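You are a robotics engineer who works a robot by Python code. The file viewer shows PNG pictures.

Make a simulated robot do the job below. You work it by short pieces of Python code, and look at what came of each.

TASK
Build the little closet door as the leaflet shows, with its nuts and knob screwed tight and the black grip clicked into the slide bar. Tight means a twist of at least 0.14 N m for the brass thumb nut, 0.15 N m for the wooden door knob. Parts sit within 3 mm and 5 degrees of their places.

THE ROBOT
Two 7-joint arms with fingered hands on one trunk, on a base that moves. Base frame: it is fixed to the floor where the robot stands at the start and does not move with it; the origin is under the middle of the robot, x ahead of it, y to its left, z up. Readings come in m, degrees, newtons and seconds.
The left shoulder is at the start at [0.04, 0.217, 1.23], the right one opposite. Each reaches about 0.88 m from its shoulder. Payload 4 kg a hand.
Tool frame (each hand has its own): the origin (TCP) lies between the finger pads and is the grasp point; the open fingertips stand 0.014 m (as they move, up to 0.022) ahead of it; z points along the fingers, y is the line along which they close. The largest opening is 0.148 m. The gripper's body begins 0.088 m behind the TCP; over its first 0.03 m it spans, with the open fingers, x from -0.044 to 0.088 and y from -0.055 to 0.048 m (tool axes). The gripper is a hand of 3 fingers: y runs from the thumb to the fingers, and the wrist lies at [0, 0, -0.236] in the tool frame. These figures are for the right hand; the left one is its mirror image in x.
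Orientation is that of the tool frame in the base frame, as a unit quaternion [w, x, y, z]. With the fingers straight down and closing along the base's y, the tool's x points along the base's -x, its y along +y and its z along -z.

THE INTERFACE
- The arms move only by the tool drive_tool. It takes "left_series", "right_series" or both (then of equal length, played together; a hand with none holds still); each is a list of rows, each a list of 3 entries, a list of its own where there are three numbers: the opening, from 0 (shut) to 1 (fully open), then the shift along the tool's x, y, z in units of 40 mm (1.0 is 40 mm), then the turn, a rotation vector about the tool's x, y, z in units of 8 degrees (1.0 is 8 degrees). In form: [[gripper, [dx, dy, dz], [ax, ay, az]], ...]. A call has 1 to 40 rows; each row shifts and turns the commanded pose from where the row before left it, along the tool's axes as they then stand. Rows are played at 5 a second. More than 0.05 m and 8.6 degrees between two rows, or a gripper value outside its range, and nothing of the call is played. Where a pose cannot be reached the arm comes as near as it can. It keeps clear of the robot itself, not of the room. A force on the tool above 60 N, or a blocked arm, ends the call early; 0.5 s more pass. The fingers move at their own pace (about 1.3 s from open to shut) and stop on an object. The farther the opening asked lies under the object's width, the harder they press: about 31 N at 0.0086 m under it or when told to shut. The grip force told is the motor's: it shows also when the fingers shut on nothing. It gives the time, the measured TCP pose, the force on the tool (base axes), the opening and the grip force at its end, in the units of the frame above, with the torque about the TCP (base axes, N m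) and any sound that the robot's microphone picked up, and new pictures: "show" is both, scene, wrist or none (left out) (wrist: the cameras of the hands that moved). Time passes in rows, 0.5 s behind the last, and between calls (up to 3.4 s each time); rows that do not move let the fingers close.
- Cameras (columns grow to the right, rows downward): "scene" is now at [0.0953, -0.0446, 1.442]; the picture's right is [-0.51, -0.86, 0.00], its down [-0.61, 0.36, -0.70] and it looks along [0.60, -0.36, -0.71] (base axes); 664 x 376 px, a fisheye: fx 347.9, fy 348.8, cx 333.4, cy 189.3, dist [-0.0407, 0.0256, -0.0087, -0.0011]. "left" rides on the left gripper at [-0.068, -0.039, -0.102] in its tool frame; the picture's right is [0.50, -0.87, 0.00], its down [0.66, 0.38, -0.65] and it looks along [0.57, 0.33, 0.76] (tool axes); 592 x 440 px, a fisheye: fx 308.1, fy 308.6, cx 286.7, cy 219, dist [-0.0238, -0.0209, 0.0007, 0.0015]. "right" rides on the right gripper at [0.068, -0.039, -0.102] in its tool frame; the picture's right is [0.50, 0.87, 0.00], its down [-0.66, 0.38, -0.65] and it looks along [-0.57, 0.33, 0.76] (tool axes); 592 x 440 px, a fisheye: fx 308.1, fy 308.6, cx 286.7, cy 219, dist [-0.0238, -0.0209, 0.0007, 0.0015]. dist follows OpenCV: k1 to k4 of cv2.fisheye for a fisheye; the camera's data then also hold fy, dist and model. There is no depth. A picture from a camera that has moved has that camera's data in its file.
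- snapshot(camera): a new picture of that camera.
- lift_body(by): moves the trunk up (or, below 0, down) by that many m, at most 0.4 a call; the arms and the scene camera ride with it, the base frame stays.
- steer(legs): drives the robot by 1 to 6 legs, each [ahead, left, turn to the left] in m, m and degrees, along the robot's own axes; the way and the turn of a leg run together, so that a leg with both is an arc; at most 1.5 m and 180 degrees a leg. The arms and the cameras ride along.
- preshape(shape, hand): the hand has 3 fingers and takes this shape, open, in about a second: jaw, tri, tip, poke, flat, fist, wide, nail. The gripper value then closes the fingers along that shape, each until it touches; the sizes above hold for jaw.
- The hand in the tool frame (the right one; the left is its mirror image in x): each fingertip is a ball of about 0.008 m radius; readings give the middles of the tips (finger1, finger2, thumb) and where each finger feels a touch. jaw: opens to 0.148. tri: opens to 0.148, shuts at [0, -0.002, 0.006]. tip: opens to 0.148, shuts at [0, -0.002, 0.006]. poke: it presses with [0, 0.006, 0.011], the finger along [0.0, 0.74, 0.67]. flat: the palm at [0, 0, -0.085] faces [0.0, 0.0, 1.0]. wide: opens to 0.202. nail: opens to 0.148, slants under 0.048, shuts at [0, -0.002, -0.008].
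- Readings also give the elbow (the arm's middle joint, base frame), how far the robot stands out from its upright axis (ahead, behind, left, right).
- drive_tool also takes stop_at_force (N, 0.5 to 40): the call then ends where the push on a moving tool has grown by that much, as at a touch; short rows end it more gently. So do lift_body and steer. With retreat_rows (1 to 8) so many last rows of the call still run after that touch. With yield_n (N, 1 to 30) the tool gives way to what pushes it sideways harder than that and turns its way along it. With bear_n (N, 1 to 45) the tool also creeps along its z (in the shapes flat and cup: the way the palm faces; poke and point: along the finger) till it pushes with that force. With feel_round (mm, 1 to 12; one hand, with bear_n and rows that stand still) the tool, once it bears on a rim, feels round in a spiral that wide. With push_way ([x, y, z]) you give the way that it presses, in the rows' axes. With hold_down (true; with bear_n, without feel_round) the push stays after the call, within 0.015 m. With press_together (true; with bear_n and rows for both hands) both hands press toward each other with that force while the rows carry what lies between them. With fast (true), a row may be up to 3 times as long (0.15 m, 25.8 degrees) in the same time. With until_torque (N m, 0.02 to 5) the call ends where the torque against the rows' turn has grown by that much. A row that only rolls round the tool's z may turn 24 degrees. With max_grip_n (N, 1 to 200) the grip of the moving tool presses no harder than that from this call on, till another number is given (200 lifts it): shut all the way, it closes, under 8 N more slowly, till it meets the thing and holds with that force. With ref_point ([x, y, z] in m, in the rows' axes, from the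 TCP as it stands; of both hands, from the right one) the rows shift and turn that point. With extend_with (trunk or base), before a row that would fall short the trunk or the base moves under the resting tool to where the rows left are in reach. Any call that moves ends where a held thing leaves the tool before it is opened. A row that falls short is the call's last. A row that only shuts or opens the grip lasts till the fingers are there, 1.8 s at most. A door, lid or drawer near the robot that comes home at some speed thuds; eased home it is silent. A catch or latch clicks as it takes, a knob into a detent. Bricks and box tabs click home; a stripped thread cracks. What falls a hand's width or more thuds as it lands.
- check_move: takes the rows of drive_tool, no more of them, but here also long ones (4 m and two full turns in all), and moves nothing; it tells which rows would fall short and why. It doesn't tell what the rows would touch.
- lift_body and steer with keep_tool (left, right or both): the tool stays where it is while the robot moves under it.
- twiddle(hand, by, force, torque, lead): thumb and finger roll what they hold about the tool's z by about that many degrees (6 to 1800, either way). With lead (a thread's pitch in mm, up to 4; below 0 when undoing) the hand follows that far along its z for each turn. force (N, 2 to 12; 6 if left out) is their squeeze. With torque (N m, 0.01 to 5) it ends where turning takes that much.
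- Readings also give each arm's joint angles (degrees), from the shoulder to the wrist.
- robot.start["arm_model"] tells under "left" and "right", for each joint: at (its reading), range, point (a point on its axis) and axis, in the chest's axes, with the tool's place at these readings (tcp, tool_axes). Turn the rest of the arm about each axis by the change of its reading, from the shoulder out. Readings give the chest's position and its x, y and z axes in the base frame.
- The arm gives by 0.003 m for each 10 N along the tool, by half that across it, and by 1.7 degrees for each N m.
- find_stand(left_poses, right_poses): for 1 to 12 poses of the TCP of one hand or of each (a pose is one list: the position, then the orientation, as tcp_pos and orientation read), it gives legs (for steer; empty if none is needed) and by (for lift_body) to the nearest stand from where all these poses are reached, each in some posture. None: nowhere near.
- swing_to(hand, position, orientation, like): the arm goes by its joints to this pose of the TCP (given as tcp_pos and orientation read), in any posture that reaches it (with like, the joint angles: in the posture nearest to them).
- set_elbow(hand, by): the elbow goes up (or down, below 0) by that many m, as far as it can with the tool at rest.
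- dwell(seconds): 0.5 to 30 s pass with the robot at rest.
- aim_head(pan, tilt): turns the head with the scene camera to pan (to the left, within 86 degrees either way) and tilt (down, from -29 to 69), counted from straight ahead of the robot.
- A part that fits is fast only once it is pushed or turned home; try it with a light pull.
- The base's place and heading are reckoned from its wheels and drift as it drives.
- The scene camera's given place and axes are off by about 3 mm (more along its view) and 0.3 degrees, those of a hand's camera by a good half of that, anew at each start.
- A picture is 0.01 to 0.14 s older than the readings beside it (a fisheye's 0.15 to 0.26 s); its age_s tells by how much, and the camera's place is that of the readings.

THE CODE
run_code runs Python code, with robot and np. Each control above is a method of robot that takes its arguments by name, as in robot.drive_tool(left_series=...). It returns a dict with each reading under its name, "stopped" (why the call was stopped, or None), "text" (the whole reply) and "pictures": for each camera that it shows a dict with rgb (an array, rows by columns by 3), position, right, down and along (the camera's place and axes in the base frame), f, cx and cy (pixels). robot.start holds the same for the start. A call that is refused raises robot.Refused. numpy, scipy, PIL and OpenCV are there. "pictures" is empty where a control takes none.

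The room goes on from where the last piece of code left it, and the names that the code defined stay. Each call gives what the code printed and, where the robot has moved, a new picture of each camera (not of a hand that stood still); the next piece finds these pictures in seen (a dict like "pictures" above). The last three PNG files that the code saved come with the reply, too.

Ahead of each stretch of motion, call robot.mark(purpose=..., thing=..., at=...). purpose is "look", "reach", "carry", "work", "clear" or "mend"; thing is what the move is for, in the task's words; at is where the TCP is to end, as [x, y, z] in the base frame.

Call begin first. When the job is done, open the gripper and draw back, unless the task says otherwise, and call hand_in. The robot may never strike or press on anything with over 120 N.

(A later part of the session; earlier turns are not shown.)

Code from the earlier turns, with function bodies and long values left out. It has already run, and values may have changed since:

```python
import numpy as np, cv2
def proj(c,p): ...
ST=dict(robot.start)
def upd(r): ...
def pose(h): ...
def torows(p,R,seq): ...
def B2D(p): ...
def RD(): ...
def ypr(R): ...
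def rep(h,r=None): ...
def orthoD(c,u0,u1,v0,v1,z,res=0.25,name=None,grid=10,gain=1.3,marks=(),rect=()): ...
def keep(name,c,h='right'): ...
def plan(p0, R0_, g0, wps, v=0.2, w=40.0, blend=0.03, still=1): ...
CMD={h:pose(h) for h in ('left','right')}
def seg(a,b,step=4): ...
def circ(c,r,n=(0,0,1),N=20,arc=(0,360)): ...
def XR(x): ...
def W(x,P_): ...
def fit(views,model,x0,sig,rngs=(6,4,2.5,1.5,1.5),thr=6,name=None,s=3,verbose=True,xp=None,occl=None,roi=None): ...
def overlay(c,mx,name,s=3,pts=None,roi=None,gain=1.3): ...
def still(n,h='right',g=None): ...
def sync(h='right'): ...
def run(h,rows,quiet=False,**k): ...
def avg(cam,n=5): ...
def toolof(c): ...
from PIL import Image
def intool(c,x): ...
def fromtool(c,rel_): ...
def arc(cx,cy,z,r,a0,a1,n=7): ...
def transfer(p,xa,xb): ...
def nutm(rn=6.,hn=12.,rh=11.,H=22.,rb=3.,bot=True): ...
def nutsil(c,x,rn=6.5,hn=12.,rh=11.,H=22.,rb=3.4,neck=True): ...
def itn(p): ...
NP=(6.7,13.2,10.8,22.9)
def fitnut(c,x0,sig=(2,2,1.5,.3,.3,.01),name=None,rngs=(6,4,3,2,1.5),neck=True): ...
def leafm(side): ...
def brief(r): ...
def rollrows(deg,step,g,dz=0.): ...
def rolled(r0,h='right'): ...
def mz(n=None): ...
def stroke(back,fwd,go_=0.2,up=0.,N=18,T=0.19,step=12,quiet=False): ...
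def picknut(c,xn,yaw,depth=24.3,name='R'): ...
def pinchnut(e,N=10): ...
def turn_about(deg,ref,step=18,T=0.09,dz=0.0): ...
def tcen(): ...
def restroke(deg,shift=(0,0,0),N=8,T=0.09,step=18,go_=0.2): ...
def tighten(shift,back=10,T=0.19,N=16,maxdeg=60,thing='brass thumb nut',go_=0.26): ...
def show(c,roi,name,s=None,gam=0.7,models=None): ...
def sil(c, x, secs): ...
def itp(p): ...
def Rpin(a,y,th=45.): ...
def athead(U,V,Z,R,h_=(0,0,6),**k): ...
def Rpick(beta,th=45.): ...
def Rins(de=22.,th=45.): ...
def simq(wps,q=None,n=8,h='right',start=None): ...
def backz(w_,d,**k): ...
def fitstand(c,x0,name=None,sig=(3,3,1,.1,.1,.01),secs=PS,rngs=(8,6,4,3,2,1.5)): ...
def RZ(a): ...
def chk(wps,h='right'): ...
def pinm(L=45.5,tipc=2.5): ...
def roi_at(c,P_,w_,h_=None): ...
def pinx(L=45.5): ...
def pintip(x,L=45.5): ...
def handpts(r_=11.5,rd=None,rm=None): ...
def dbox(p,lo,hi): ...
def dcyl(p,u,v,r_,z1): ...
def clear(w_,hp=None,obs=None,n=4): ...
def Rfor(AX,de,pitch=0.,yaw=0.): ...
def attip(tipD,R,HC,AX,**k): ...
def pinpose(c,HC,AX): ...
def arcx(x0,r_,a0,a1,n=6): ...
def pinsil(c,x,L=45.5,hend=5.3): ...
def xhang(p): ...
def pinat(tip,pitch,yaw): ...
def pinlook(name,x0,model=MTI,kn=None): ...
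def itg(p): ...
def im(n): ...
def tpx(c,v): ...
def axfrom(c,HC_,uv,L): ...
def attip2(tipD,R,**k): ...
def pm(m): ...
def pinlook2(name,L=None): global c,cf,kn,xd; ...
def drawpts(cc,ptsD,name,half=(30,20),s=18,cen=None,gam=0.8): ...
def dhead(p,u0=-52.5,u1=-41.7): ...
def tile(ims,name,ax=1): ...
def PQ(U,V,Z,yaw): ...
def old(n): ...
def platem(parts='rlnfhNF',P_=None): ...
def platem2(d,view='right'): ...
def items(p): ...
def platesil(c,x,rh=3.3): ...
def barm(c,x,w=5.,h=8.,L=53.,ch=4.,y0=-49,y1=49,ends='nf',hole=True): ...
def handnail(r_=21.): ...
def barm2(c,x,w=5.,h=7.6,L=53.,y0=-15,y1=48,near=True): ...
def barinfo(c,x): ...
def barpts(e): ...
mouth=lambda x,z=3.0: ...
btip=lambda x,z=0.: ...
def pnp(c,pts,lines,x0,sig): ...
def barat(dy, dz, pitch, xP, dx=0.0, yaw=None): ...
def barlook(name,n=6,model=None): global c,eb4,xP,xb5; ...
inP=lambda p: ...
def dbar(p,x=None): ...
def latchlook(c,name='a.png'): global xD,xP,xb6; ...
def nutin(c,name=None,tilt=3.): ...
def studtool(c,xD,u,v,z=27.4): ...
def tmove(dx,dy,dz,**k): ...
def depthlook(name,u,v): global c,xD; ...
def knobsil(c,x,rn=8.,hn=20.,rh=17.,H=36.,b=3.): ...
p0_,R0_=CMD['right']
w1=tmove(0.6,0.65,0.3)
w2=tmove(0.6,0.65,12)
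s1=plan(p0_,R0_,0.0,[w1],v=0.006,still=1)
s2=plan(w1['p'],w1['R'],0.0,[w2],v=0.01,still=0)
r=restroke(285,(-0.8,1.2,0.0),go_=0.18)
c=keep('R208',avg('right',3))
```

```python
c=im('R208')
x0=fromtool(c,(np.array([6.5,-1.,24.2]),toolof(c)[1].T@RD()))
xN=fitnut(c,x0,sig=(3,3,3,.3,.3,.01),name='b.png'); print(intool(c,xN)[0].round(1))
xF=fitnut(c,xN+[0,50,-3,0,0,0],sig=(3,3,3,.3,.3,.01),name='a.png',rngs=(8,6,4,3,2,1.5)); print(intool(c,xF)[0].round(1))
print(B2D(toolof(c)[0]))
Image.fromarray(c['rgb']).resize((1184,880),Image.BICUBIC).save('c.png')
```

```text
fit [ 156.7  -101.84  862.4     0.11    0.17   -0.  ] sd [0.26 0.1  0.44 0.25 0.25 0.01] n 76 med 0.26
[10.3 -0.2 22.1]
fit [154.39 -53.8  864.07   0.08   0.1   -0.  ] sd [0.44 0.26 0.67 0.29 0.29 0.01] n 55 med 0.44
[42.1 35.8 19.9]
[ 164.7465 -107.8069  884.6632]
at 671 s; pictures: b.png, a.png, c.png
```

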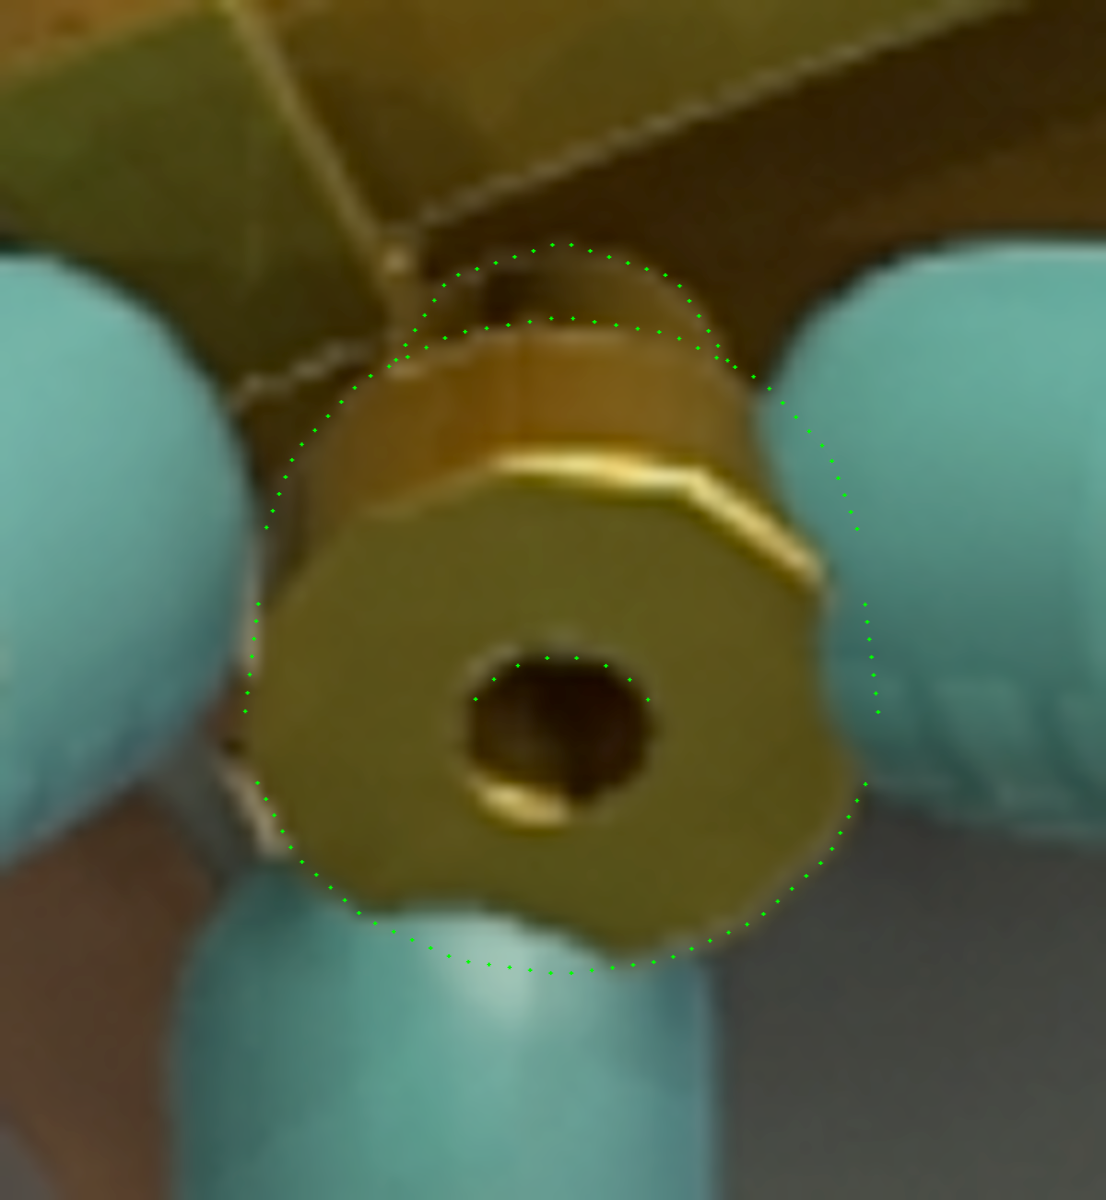

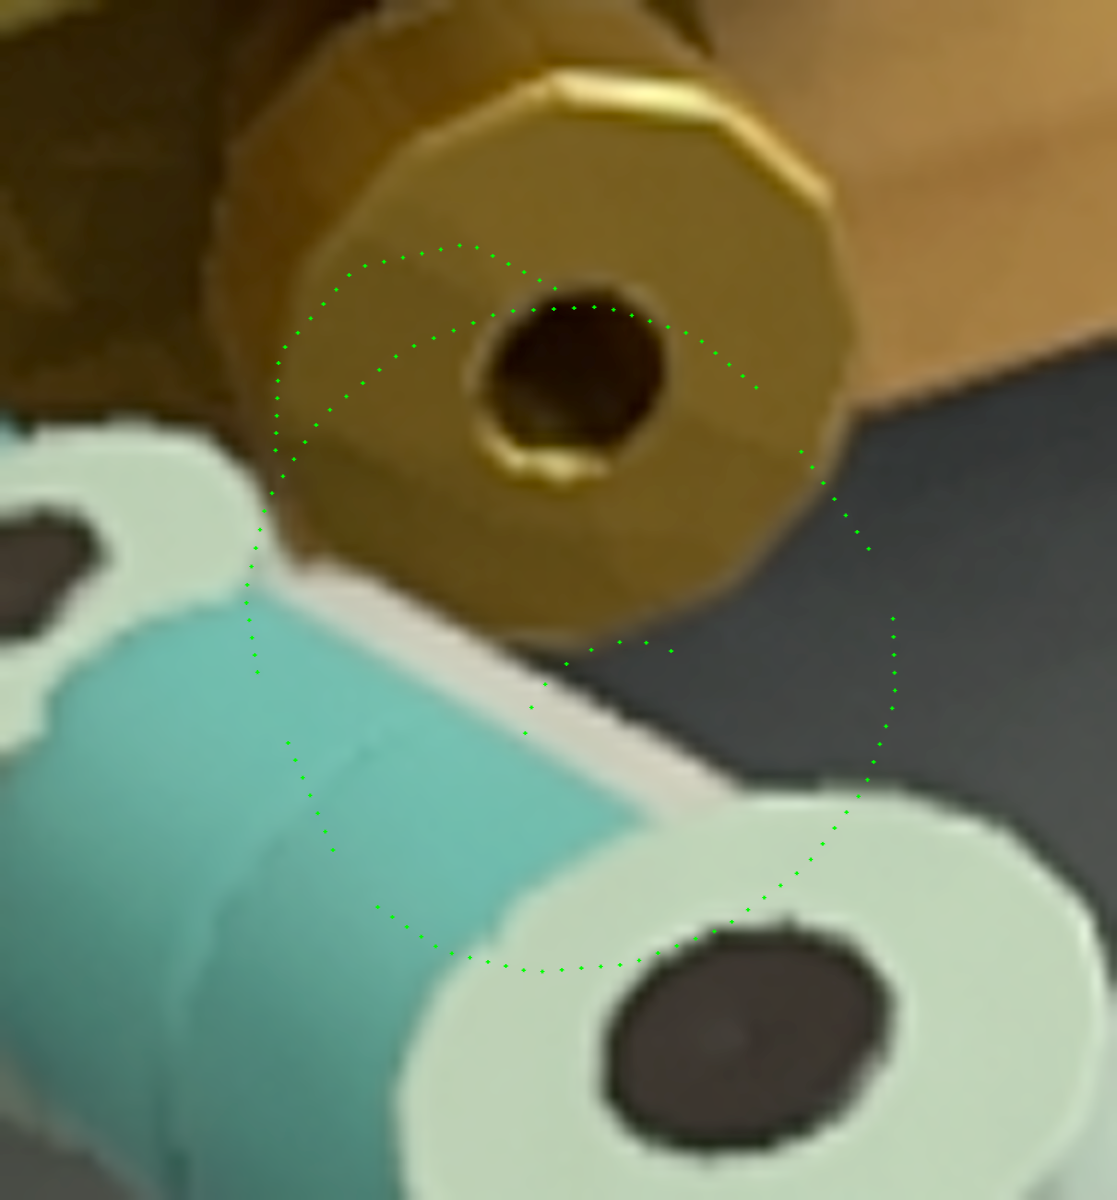

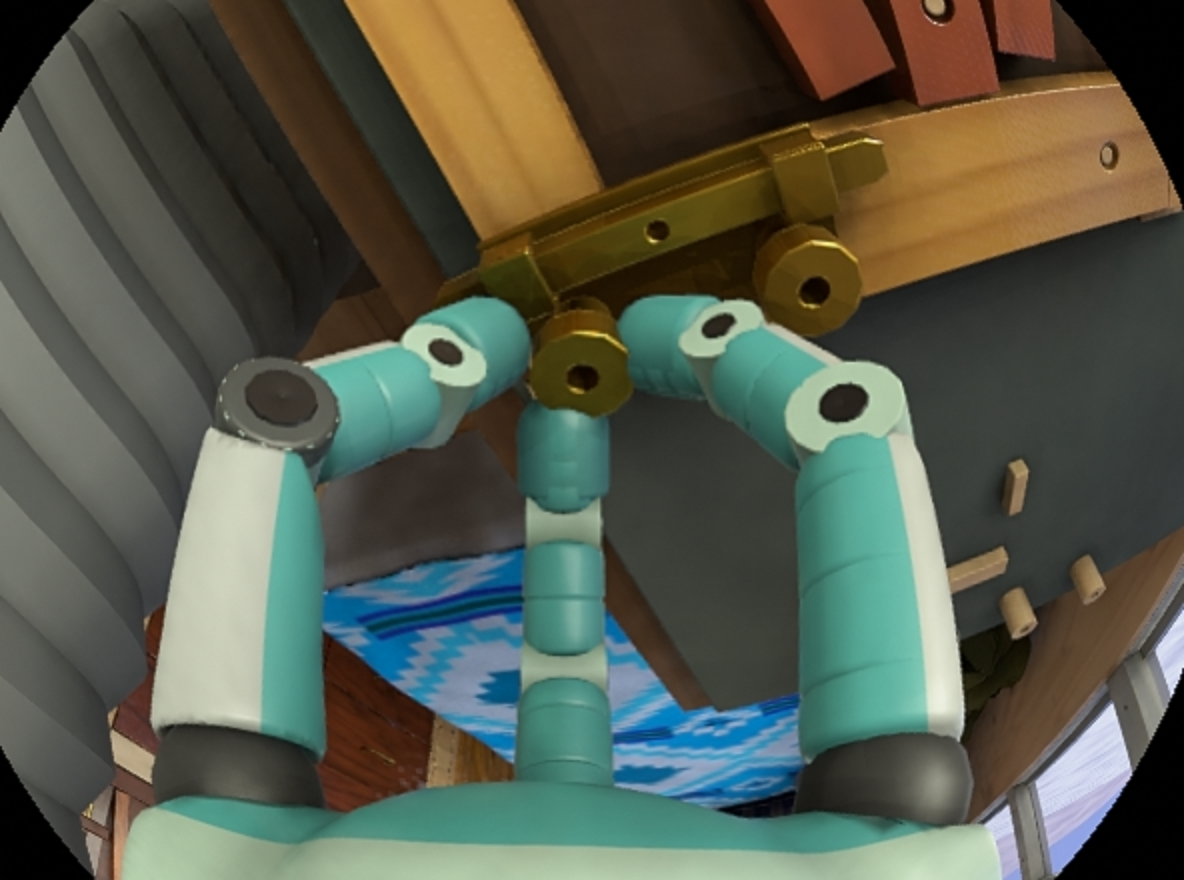

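```python
ims=[]
x1=np.array([2,0.5,840.2,0,0,0.])
for p_ in [(157.5,-105,42.5),(157.5,-55,39.9),(157.5,55,14),(140.3,-79.7,25)]:
    u0=proj(c,W(x1,np.array([p_])))[0]; x0,y0=int(u0[0])-15,int(u0[1])-15
    I=cv2.resize(c['rgb'][y0:y0+30,x0:x0+30].astype(np.float32),None,fx=12,fy=12,interpolation=cv2.INTER_CUBIC); I=np.ascontiguousarray(np.clip(I*1.4,0,255).astype(np.uint8))
    cv2.circle(I,tuple(((u0-[x0,y0]+.5)*12-.5).round().astype(int).tolist()),3,(255,0,0),-1); ims.append(I); print(p_,x0,y0,u0.round(2))
tile(ims,'a.png')
MN4=[seg((40,-90,13.8),(120,-90,13.8),3),seg((40,-118.5,13.8),(120,-118.5,13.8),3),circ((157.5,55,14),2.6),seg((180,-30,13.8),(180,100,13.8),3),circ((157.5,-55,39.6),3.2,N=20),seg((135,-10,13.8),(135,80,13.8),3)]+arc(157.5,-55,39.6,10.7,-20,100,8)
xD=fit(c,MN4,x1,[3,3,3,.3,.3,.5],rngs=(8,6,4,3,2,1.5),thr=4,name='b.png'); print(studtool(c,xD,157.5,-105,z=42.5).round(2),studtool(c,xD,147,-110,z=27.8).round(2))
```

```text
(157.5, -105, 42.5) 270 176 [285.86 191.57]
(157.5, -55, 39.9) 388 160 [403.04 175.65]
(157.5, 55, 14) 529 126 [544.86 141.98]
(140.3, -79.7, 25) 324 113 [339.24 128.51]
fit [  1.16  -1.19 842.38  -0.13  -0.01   0.77] sd [0.71 0.47 1.35 0.29 0.28 0.28] n 29 med 0.46
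[ 6.07  0.06 -0.57] [ 11.15 -10.42  14.12]
at 671 s; pictures: a.png, b.png
```

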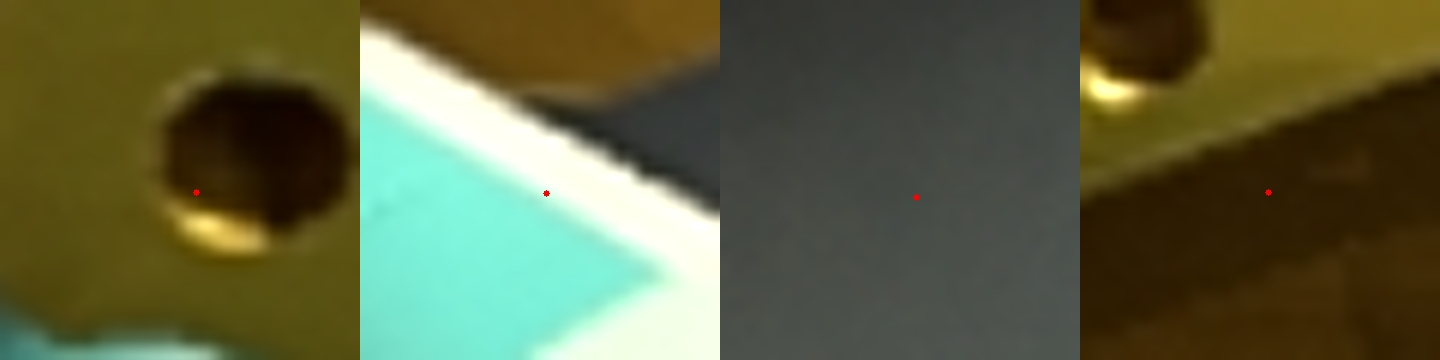

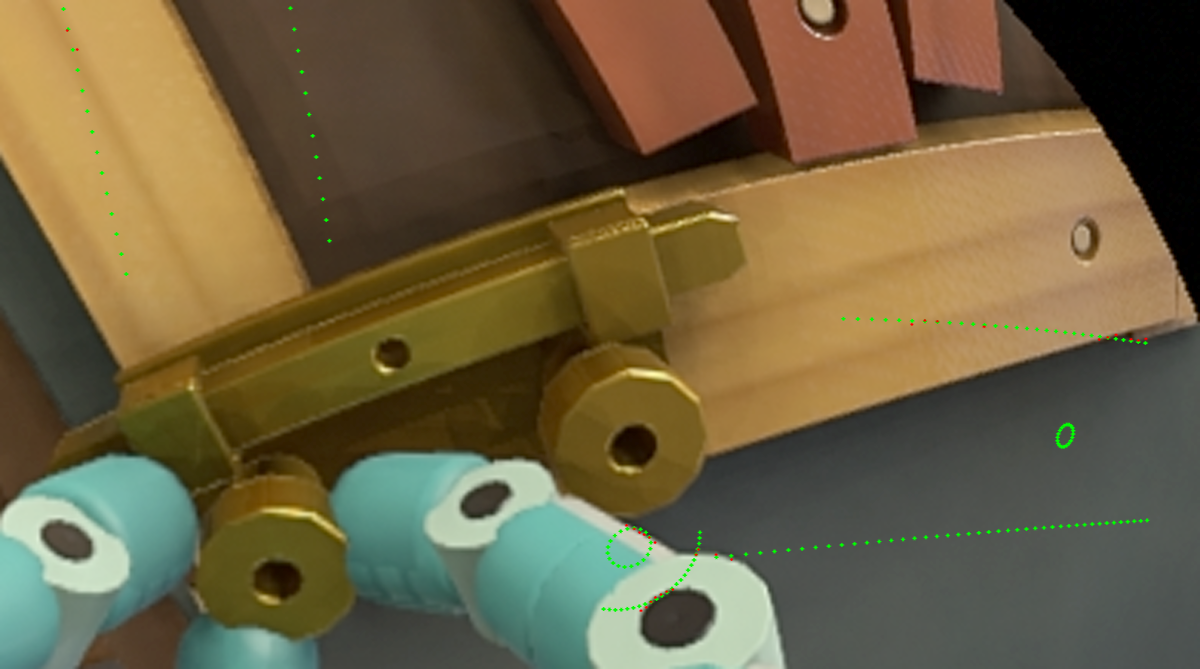

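```python
print(ypr(toolof(c)[1]), ypr(pose('right')[1]))
r_=robot.snapshot(camera='right'); print(r_['text'][:1500])
c2=r_['pictures']['right']; print(ypr(toolof(c2)[1]),B2D(toolof(c2)[0]))
cS=keep('S209',avg('scene',3)); cL=keep('L209',avg('left',3))
a=orthoD(im('S200'),-200,260,-160,160,854,res=0.6,grid=50); b=orthoD(cS,-200,260,-160,160,854,res=0.6,grid=50); tile([a,b],'a.png',ax=0)
a=orthoD(im('L200'),-50,260,-160,160,854,res=0.5,grid=50); b=orthoD(cL,-50,260,-160,160,854,res=0.5,grid=50); tile([a,b],'b.png')
orthoD(c2,60,450,-180,140,845,res=0.4,grid=50,name='c.png');
```

```text
(np.float64(-128.66), array([ 0.3259, -0.6667])) (np.float64(-129.04), array([ 0.2133, -0.5439]))
taken
(np.float64(-128.66), array([ 0.3259, -0.6667])) [ 164.7515 -110.4876  886.4945]
at 671 s; pictures: a.png, b.png, c.png
```

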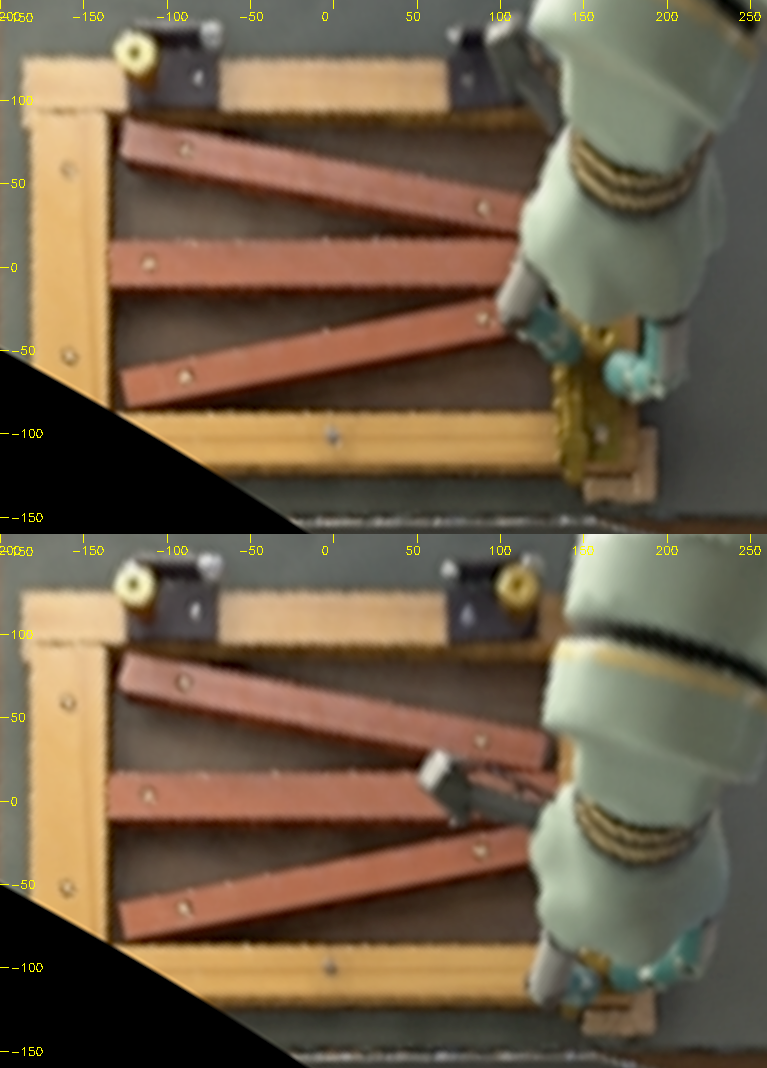

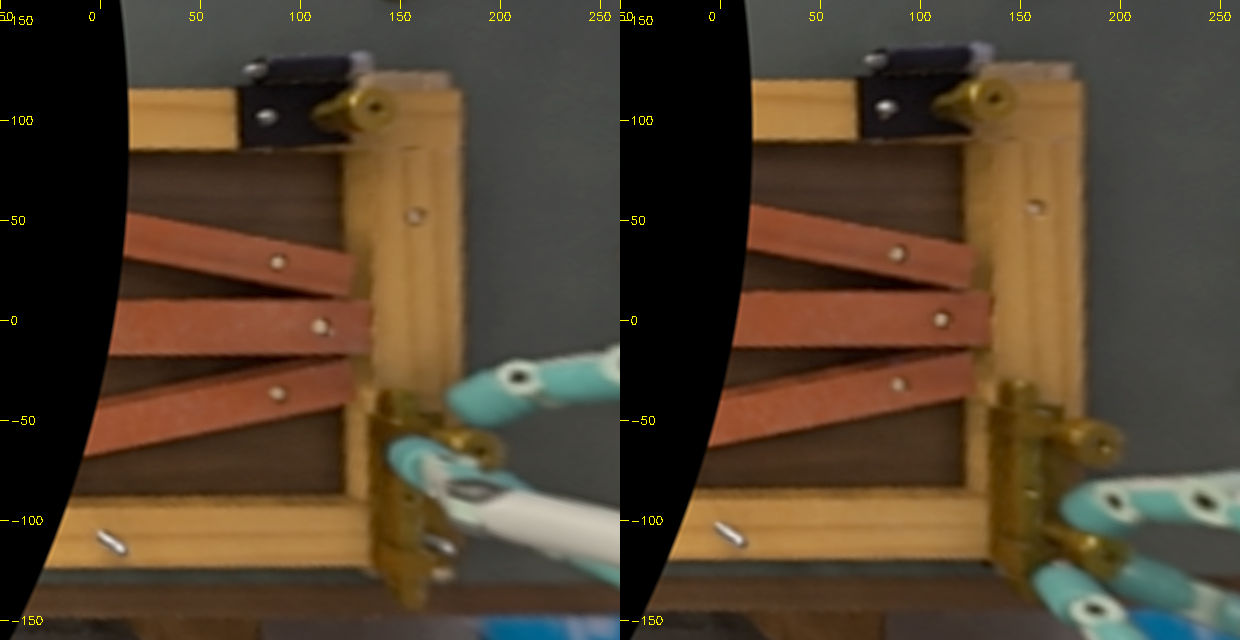

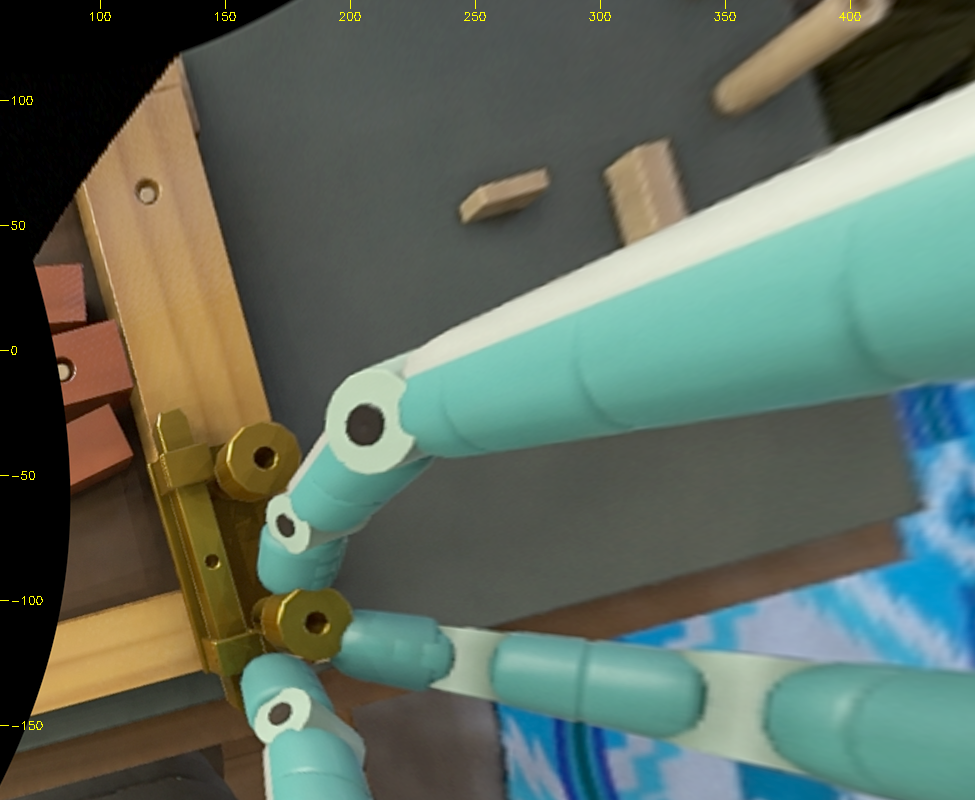

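```python
print({k:v for k,v in c2.items() if k!='rgb'})
r=upd(robot.dwell(seconds=0.5)); rep('right',r)
c=keep('R210',avg('right',3)); print(ypr(toolof(c)[1]),B2D(toolof(c)[0]))
orthoD(c,60,450,-180,140,845,res=0.4,grid=50,name='c.png');
```

```text
{'position': array([ 0.4739, -0.169 ,  0.9865]), 'right': array([ 0.9192, -0.3937, -0.0106]), 'down': array([-0.2898, -0.6942,  0.6589]), 'along': array([-0.2667, -0.6025, -0.7522]), 'f': 308.1, 'cx': 286.7, 'cy': 219.0, 'fy': 308.6, 'dist': array([-0.0238, -0.0209,  0.0007,  0.0015]), 'model': 'fisheye', 'age_s': 0.204}
right t=671.2 D=[ 163.7 -108.   883.9] yaw=-126.98 lean=[ 0.32 -0.48] gap=15.1 gf=7.6 Fuvz=[ 3.6 -2.2  1.5] Muvz=[-0.01 -0.   -0.02] q=[82, 28, -117, 122, -137, 81, -66] elz=1.23
   tips [[12.9, 11.2, 6.2], [-10.1, 3.2, 4.2], [0.0, -16.1, 6.3]]
  | right_mean force: [-2.81, -2.71, 0.94]
  | right_touch: [[0.012, 0.0077, 0.0059], [-0.0046, 0.0006, 0.0041], [0.0033, -0.0119, 0.0093]]
(np.float64(-126.94), array([ 0.3466, -0.4866])) [ 165.1252 -106.7821  884.3323]
at 671 s; pictures: scene, c.png
```

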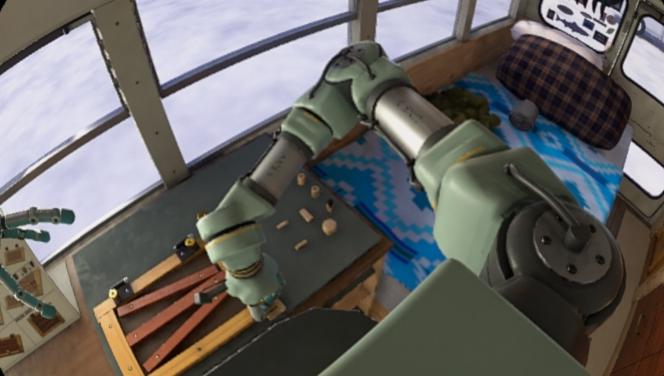

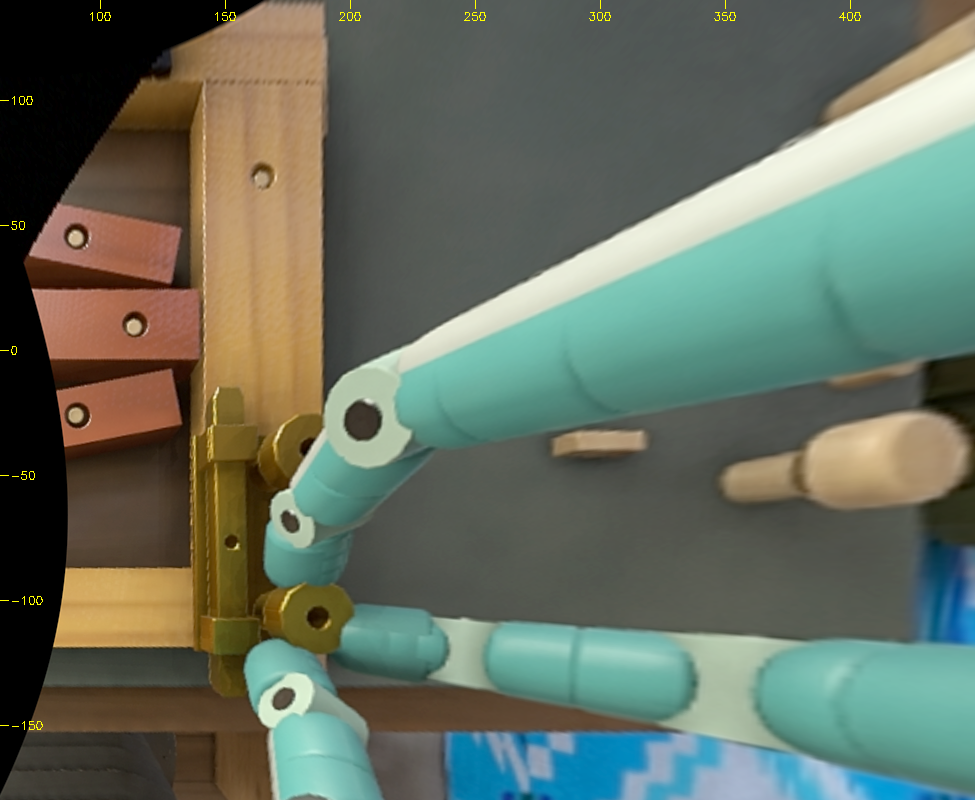

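```python
MN4=[seg((40,-90,13.8),(120,-90,13.8),3),seg((40,-118.5,13.8),(120,-118.5,13.8),3),circ((157.5,55,14),2.6),seg((180,-30,13.8),(180,100,13.8),3),circ((88.3,-32.8,14),2.6),circ((88.3,32.8,14),2.6),circ((110,0,14),2.6)]
xD=fit(c,MN4,[2,0.5,840.2,0,0,0],[3,3,3,.3,.3,.5],rngs=(8,6,4,3,2,1.5),thr=4,name='b.png'); print(studtool(c,xD,157.5,-105,z=42.5).round(2),studtool(c,xD,147,-110,z=27.8).round(2))
x0=fromtool(c,(np.array([6.5,-1.,24.2]),toolof(c)[1].T@RD()))
x0[2]=xD[2]+20
xN=fitnut(c,x0,sig=(3,3,.5,.3,.3,.01),name='a.png'); print(intool(c,xN)[0].round(1), (XR(xD).T@(xN[:3]-xD[:3])).round(1))
```

```text
fit [  1.38   1.64 841.85  -0.14   0.18   0.06] sd [0.07 0.16 0.29 0.13 0.12 0.08] n 144 med 0.22
[ 7.02 -0.65  0.14] [ 12.56 -10.97  14.78]
fit [ 158.37 -102.76  862.      0.21    0.1     0.  ] sd [0.23 0.1  0.36 0.26 0.25 0.01] n 68 med 0.23
[ 8.  -0.8 22.3] [ 156.8 -104.6   20.4]
at 671 s; pictures: b.png, a.png
```

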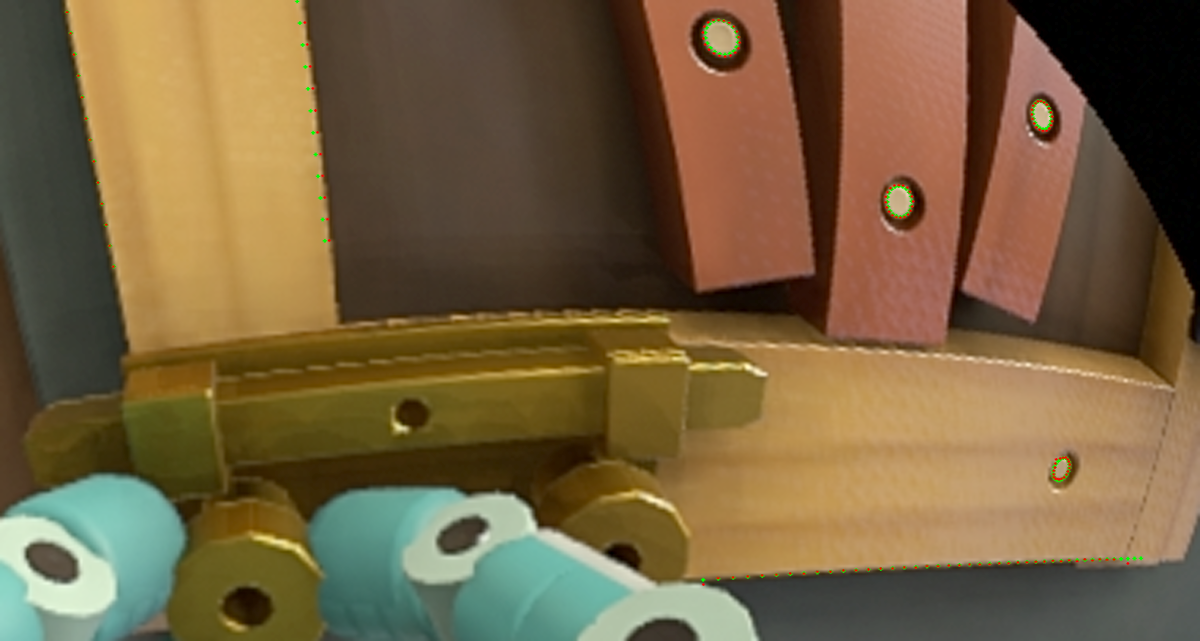

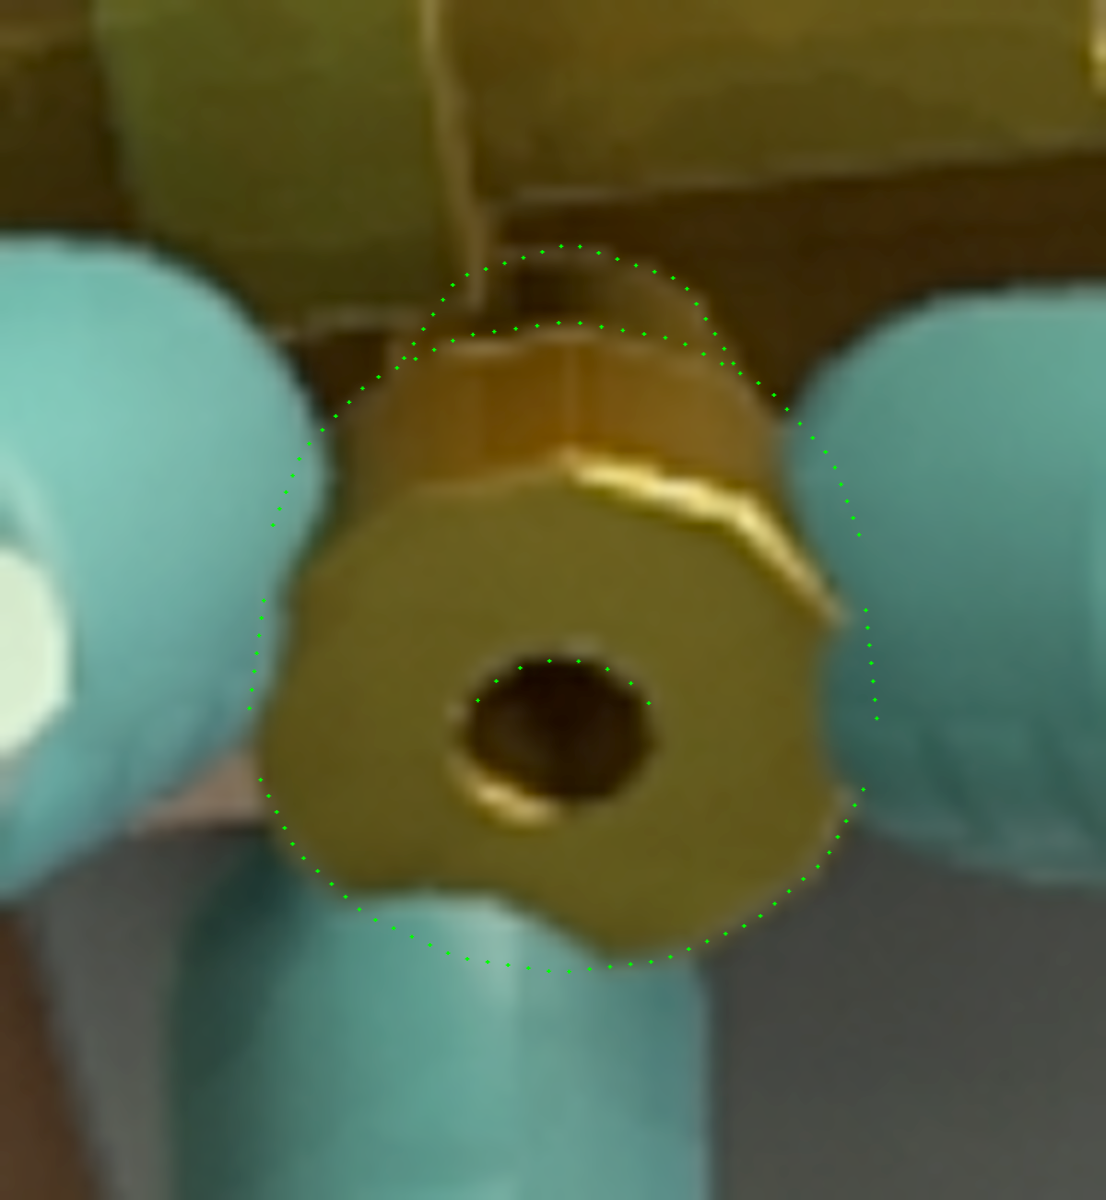

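```python
def stroke2(back,fwd,shift=(0,0,0),N=8,T=0.09,step=18,go_=0.18):
    rows=[[go_,[0,0,0],[0,0,0]]]
    if any(shift): rows+=[[go_,[float(x)/80 for x in shift],[0,0,0]]]*2
    rows+=(rollrows(-back,24,go_) if back else [])+still(2,g=0.0)
    r=run('right',rows,quiet=True,max_grip_n=N)
    if r['stopped']: rep('right',r); return r
    c0=tcen(); y0=ypr(pose('right')[1])[0]; z0=B2D(pose('right')[0]).round(1); F0=(RD().T@np.array(ST['right_ft_force'])).round(1)
    print('closed at',z0,'centre',None if c0 is None else c0.round(1),'F',F0,'q7',ST['right_joint angles'][6])
    if c0 is None or np.linalg.norm(c0)>3: rep('right',r); return r
    r=run('right',rollrows(fwd,step,0.0),quiet=True,until_torque=T)
    print('t=%.1f'%ST['time'],'turned %.0f'%((y0-ypr(pose('right')[1])[0])%360),'Mz %.2f'%mz(),'centre',None if tcen() is None else tcen().round(1)); rep('right',r)
    return r
sync(); print(B2D(CMD['right'][0]).round(1))
p_,R_=pose('right'); tgt=p_+R_@np.array([5.4,-0.4,-2.3])/1000; sh=CMD['right'][1].T@(tgt-CMD['right'][0])*1000; print(sh.round(1),B2D(tgt).round(1))
robot.mark(purpose='mend',thing='brass thumb nut',at=[float(x) for x in tgt])
r=stroke2(62,285,sh)
```

```text
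[ 163.2 -107.7  883.5]
[ 4.8 -0.3 -2.7] [ 159.1 -105.1  886.2]
closed at [ 156.2 -103.8  885. ] centre [-1.1 -2.3] F [ 0.  -0.1  0. ] q7 -118.1
t=679.6 turned 285 Mz -0.01 centre [-0.8 -1.1]
right t=679.6 D=[ 156.8 -105.9  885.7] yaw=10.36 lean=[ 0.41 -0.26] gap=17.1 gf=8.2 Fuvz=[-0.1 -2.9  0. ] Muvz=[ 0.01 -0.03 -0.01] q=[62, 32, -91, 122, -154, 109, 135] elz=1.14
   tips [[13.1, 6.6, 5.1], [-13.2, 8.3, 5.5], [0.5, -18.2, 6.0]]
  | right_touch: [[0.0082, 0.0048, 0.0058], [-0.01, 0.0044, 0.0058], [0.0006, -0.0117, 0.0063]]
at 680 s; pictures: scene, right
```

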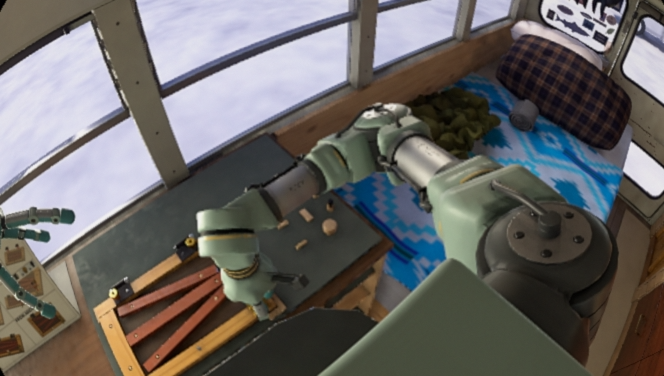

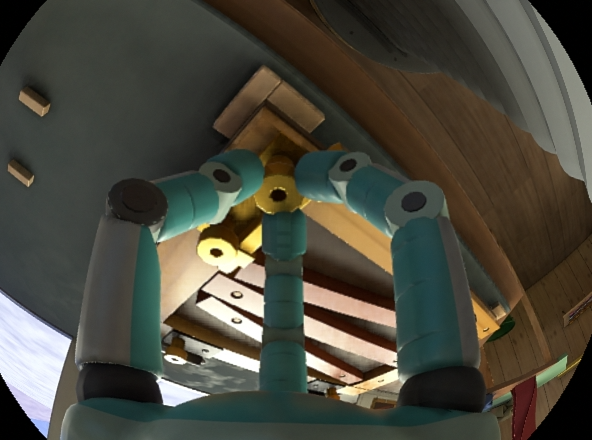

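```python
def nutnow(name,xy=(0,0),dep=24.2):
    global c
    c=keep(name,avg('right',3)); x0=fromtool(c,(np.array([xy[0],xy[1],dep]),toolof(c)[1].T@RD()))
    pt,Rt=toolof(c); e=XR(x0).T@(B2D(c['position'])-x0[:3]); az=np.degrees(np.arctan2(e[1],e[0])); rn,hn,rh,H=NP
    m=arc(0,0,H-.3,rh-.2,az-25,az+25,3)+arc(0,0,H-.3,rh-.1,az+85,az+145,4)+arc(0,0,H-.3,rh-.1,az+215,az+275,4)+[circ((0,0,H-.3),3.2,N=24)]
    x=fit(c,m,x0,[3,3,.05,.1,.1,.01],rngs=(7,5,4,3,2,1.5),thr=3,verbose=False); e=intool(c,x); print('nut in tool',e[0].round(2)); overlay(c,[(m,x)],'b.png',s=10); return e[0]
print(B2D(CMD['right'][0]).round(1))
nutnow('R211',(0.5,-2),25.0)
```

```text
[ 159.1 -105.1  886.2]
nut in tool [ 2.46 -2.3  25.02]
at 680 s; pictures: b.png
```

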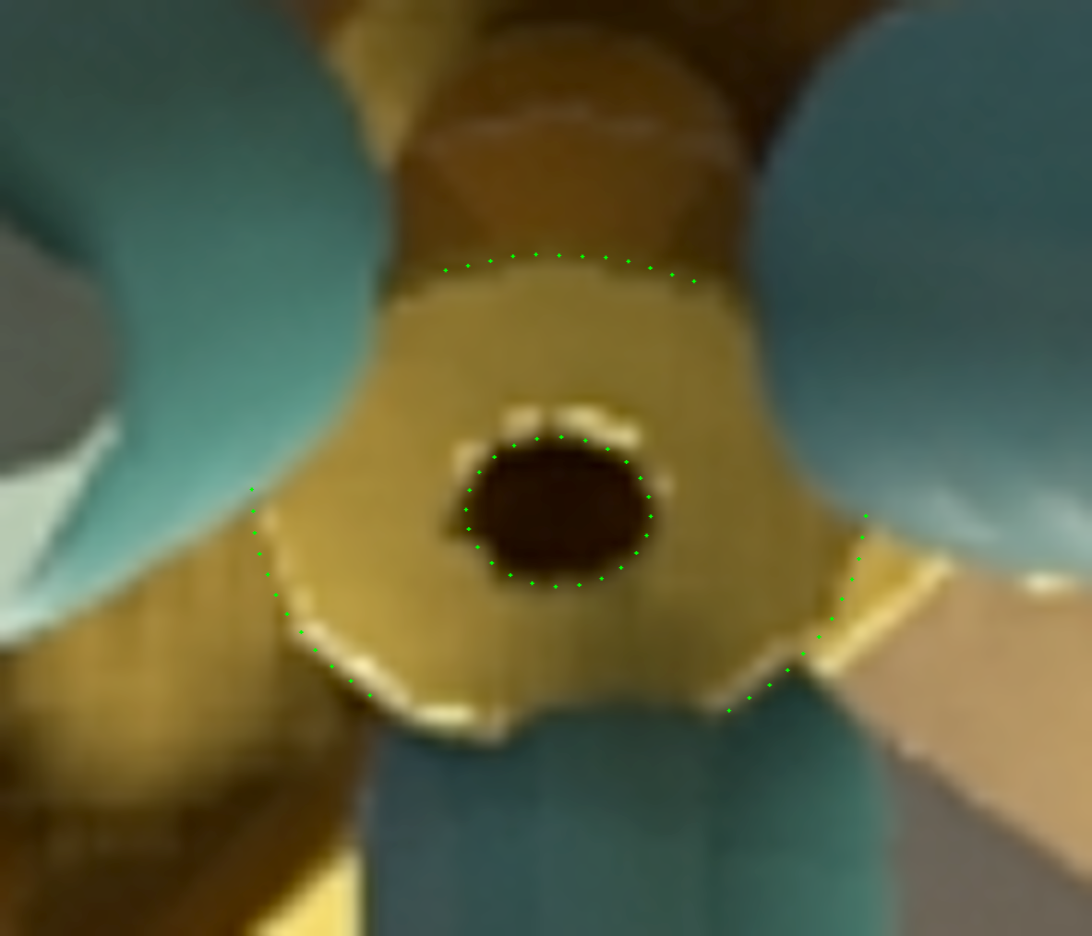

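```python
sync(); robot.mark(purpose='work',thing='brass thumb nut',at=[float(x) for x in CMD['right'][0]])
r=stroke2(295,295,(0.2,-1.7,0))
```

```text
closed at [ 158.  -103.3  886. ] centre [ 0.8 -0.9] F [ 1.5 -2.   0.3] q7 -127.6
t=689.2 turned 295 Mz 0.04 centre [ 1.1 -0.2]
right t=689.2 D=[ 159.2 -105.2  885.1] yaw=10.47 lean=[ 0.35 -0.51] gap=16.4 gf=7.9 Fuvz=[ 1.  -2.6 -0.5] Muvz=[-0.02  0.    0.04] q=[60, 32, -89, 121, -155, 110, 133] elz=1.14
   tips [[13.6, 7.7, 4.9], [-13.9, 8.3, 5.9], [0.3, -15.8, 6.7]]
  | right_touch: [[0.0089, 0.0074, 0.0049], [-0.0085, 0.0051, 0.0059], [-0.001, -0.0109, 0.006]]
at 689 s; pictures: scene
```

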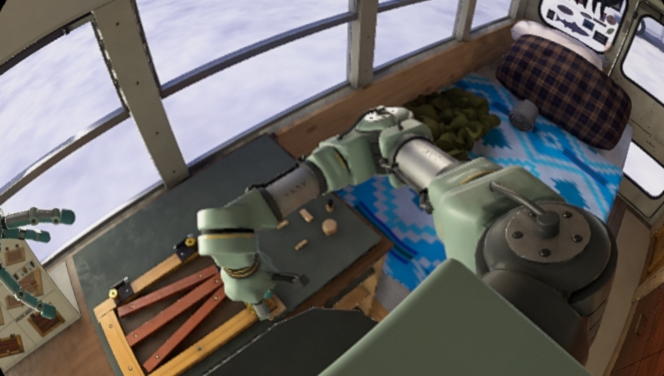

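```python
r=stroke2(295,295,(0.8,0,0)); nutnow('R212',(1,0),26.5)
```

```text
closed at [ 157.7 -104.7  886.9] centre [-1.  -0.3] F [-0.9  0.2 -0.4] q7 -126.2
t=698.7 turned 295 Mz 0.03 centre [ 1.  -0.7]
right t=698.7 D=[ 159.4 -104.4  886.3] yaw=10.59 lean=[ 0.21 -0.42] gap=16.6 gf=5.6 Fuvz=[-0.5 -1.1  0.1] Muvz=[-0.02  0.06  0.03] q=[62, 32, -91, 122, -153, 108, 135] elz=1.14
   tips [[12.8, 7.6, 5.9], [-12.7, 9.3, 5.4], [0.2, -16.6, 6.3]]
  | right_touch: [[0.0091, 0.0058, 0.0058], [-0.0083, 0.0038, 0.0062], [0.0013, -0.0111, 0.0055]]
nut in tool [ 2.6  -1.35 26.51]
at 699 s; pictures: scene, b.png
```

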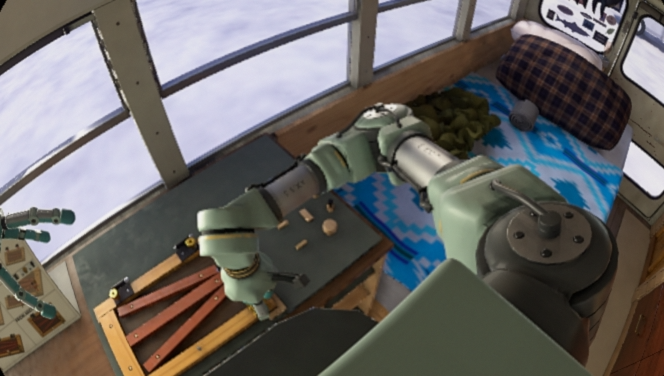

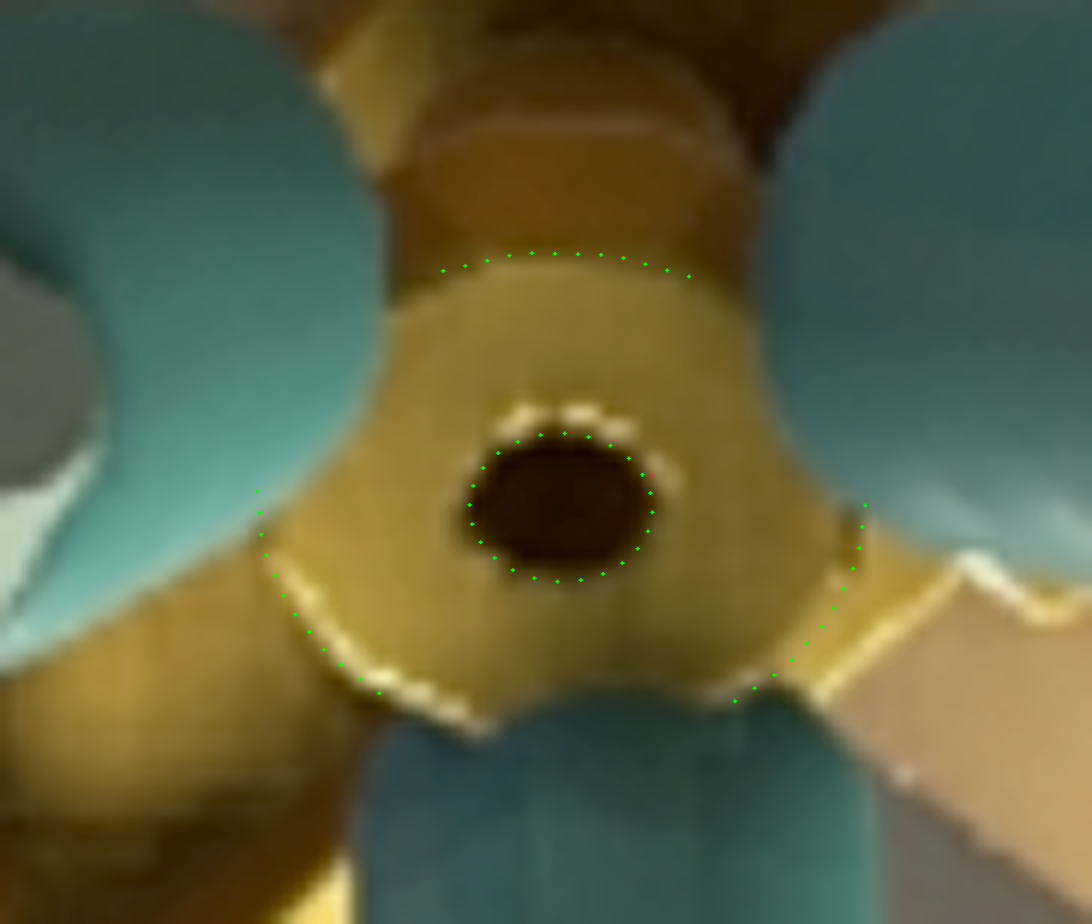

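```python
r=stroke2(295,295,(0,-0.4,0.4))
if r['stopped']: upd(robot.dwell(seconds=0.5))
nutnow('R213',(1,0),27)
```

```text
closed at [ 159.8 -104.7  886.5] centre [-0.1 -0.3] F [0.2 0.1 0.4] q7 -127.1
t=708.5 turned 294 Mz 0.05 centre [-0.7  0.6]
right t=708.5 D=[ 157.9 -105.2  884. ] yaw=11.16 lean=[ 0.38 -0.62] gap=16.2 gf=7.7 Fuvz=[ 1.  -0.5  0.7] Muvz=[ 0.01 -0.03  0.05] q=[60, 32, -89, 121, -155, 110, 132] elz=1.14
   tips [[12.7, 7.1, 5.8], [-13.4, 9.2, 5.4], [-0.7, -15.7, 6.4]]
  STOPPED: stopped in row 17 (right hand): the torque grew by the amount asked; the commanded pose is now the measured one
  | right_touch: [[0.0091, 0.004, 0.0063], [-0.0093, 0.0064, 0.005], [-0.0001, -0.0097, 0.0061]]
  | stopped in row 17 (right hand): the torque grew by the amount asked; the commanded pose is now the measured one
nut in tool [ 2.11 -1.12 27.02]
at 709 s; pictures: scene, b.png
```

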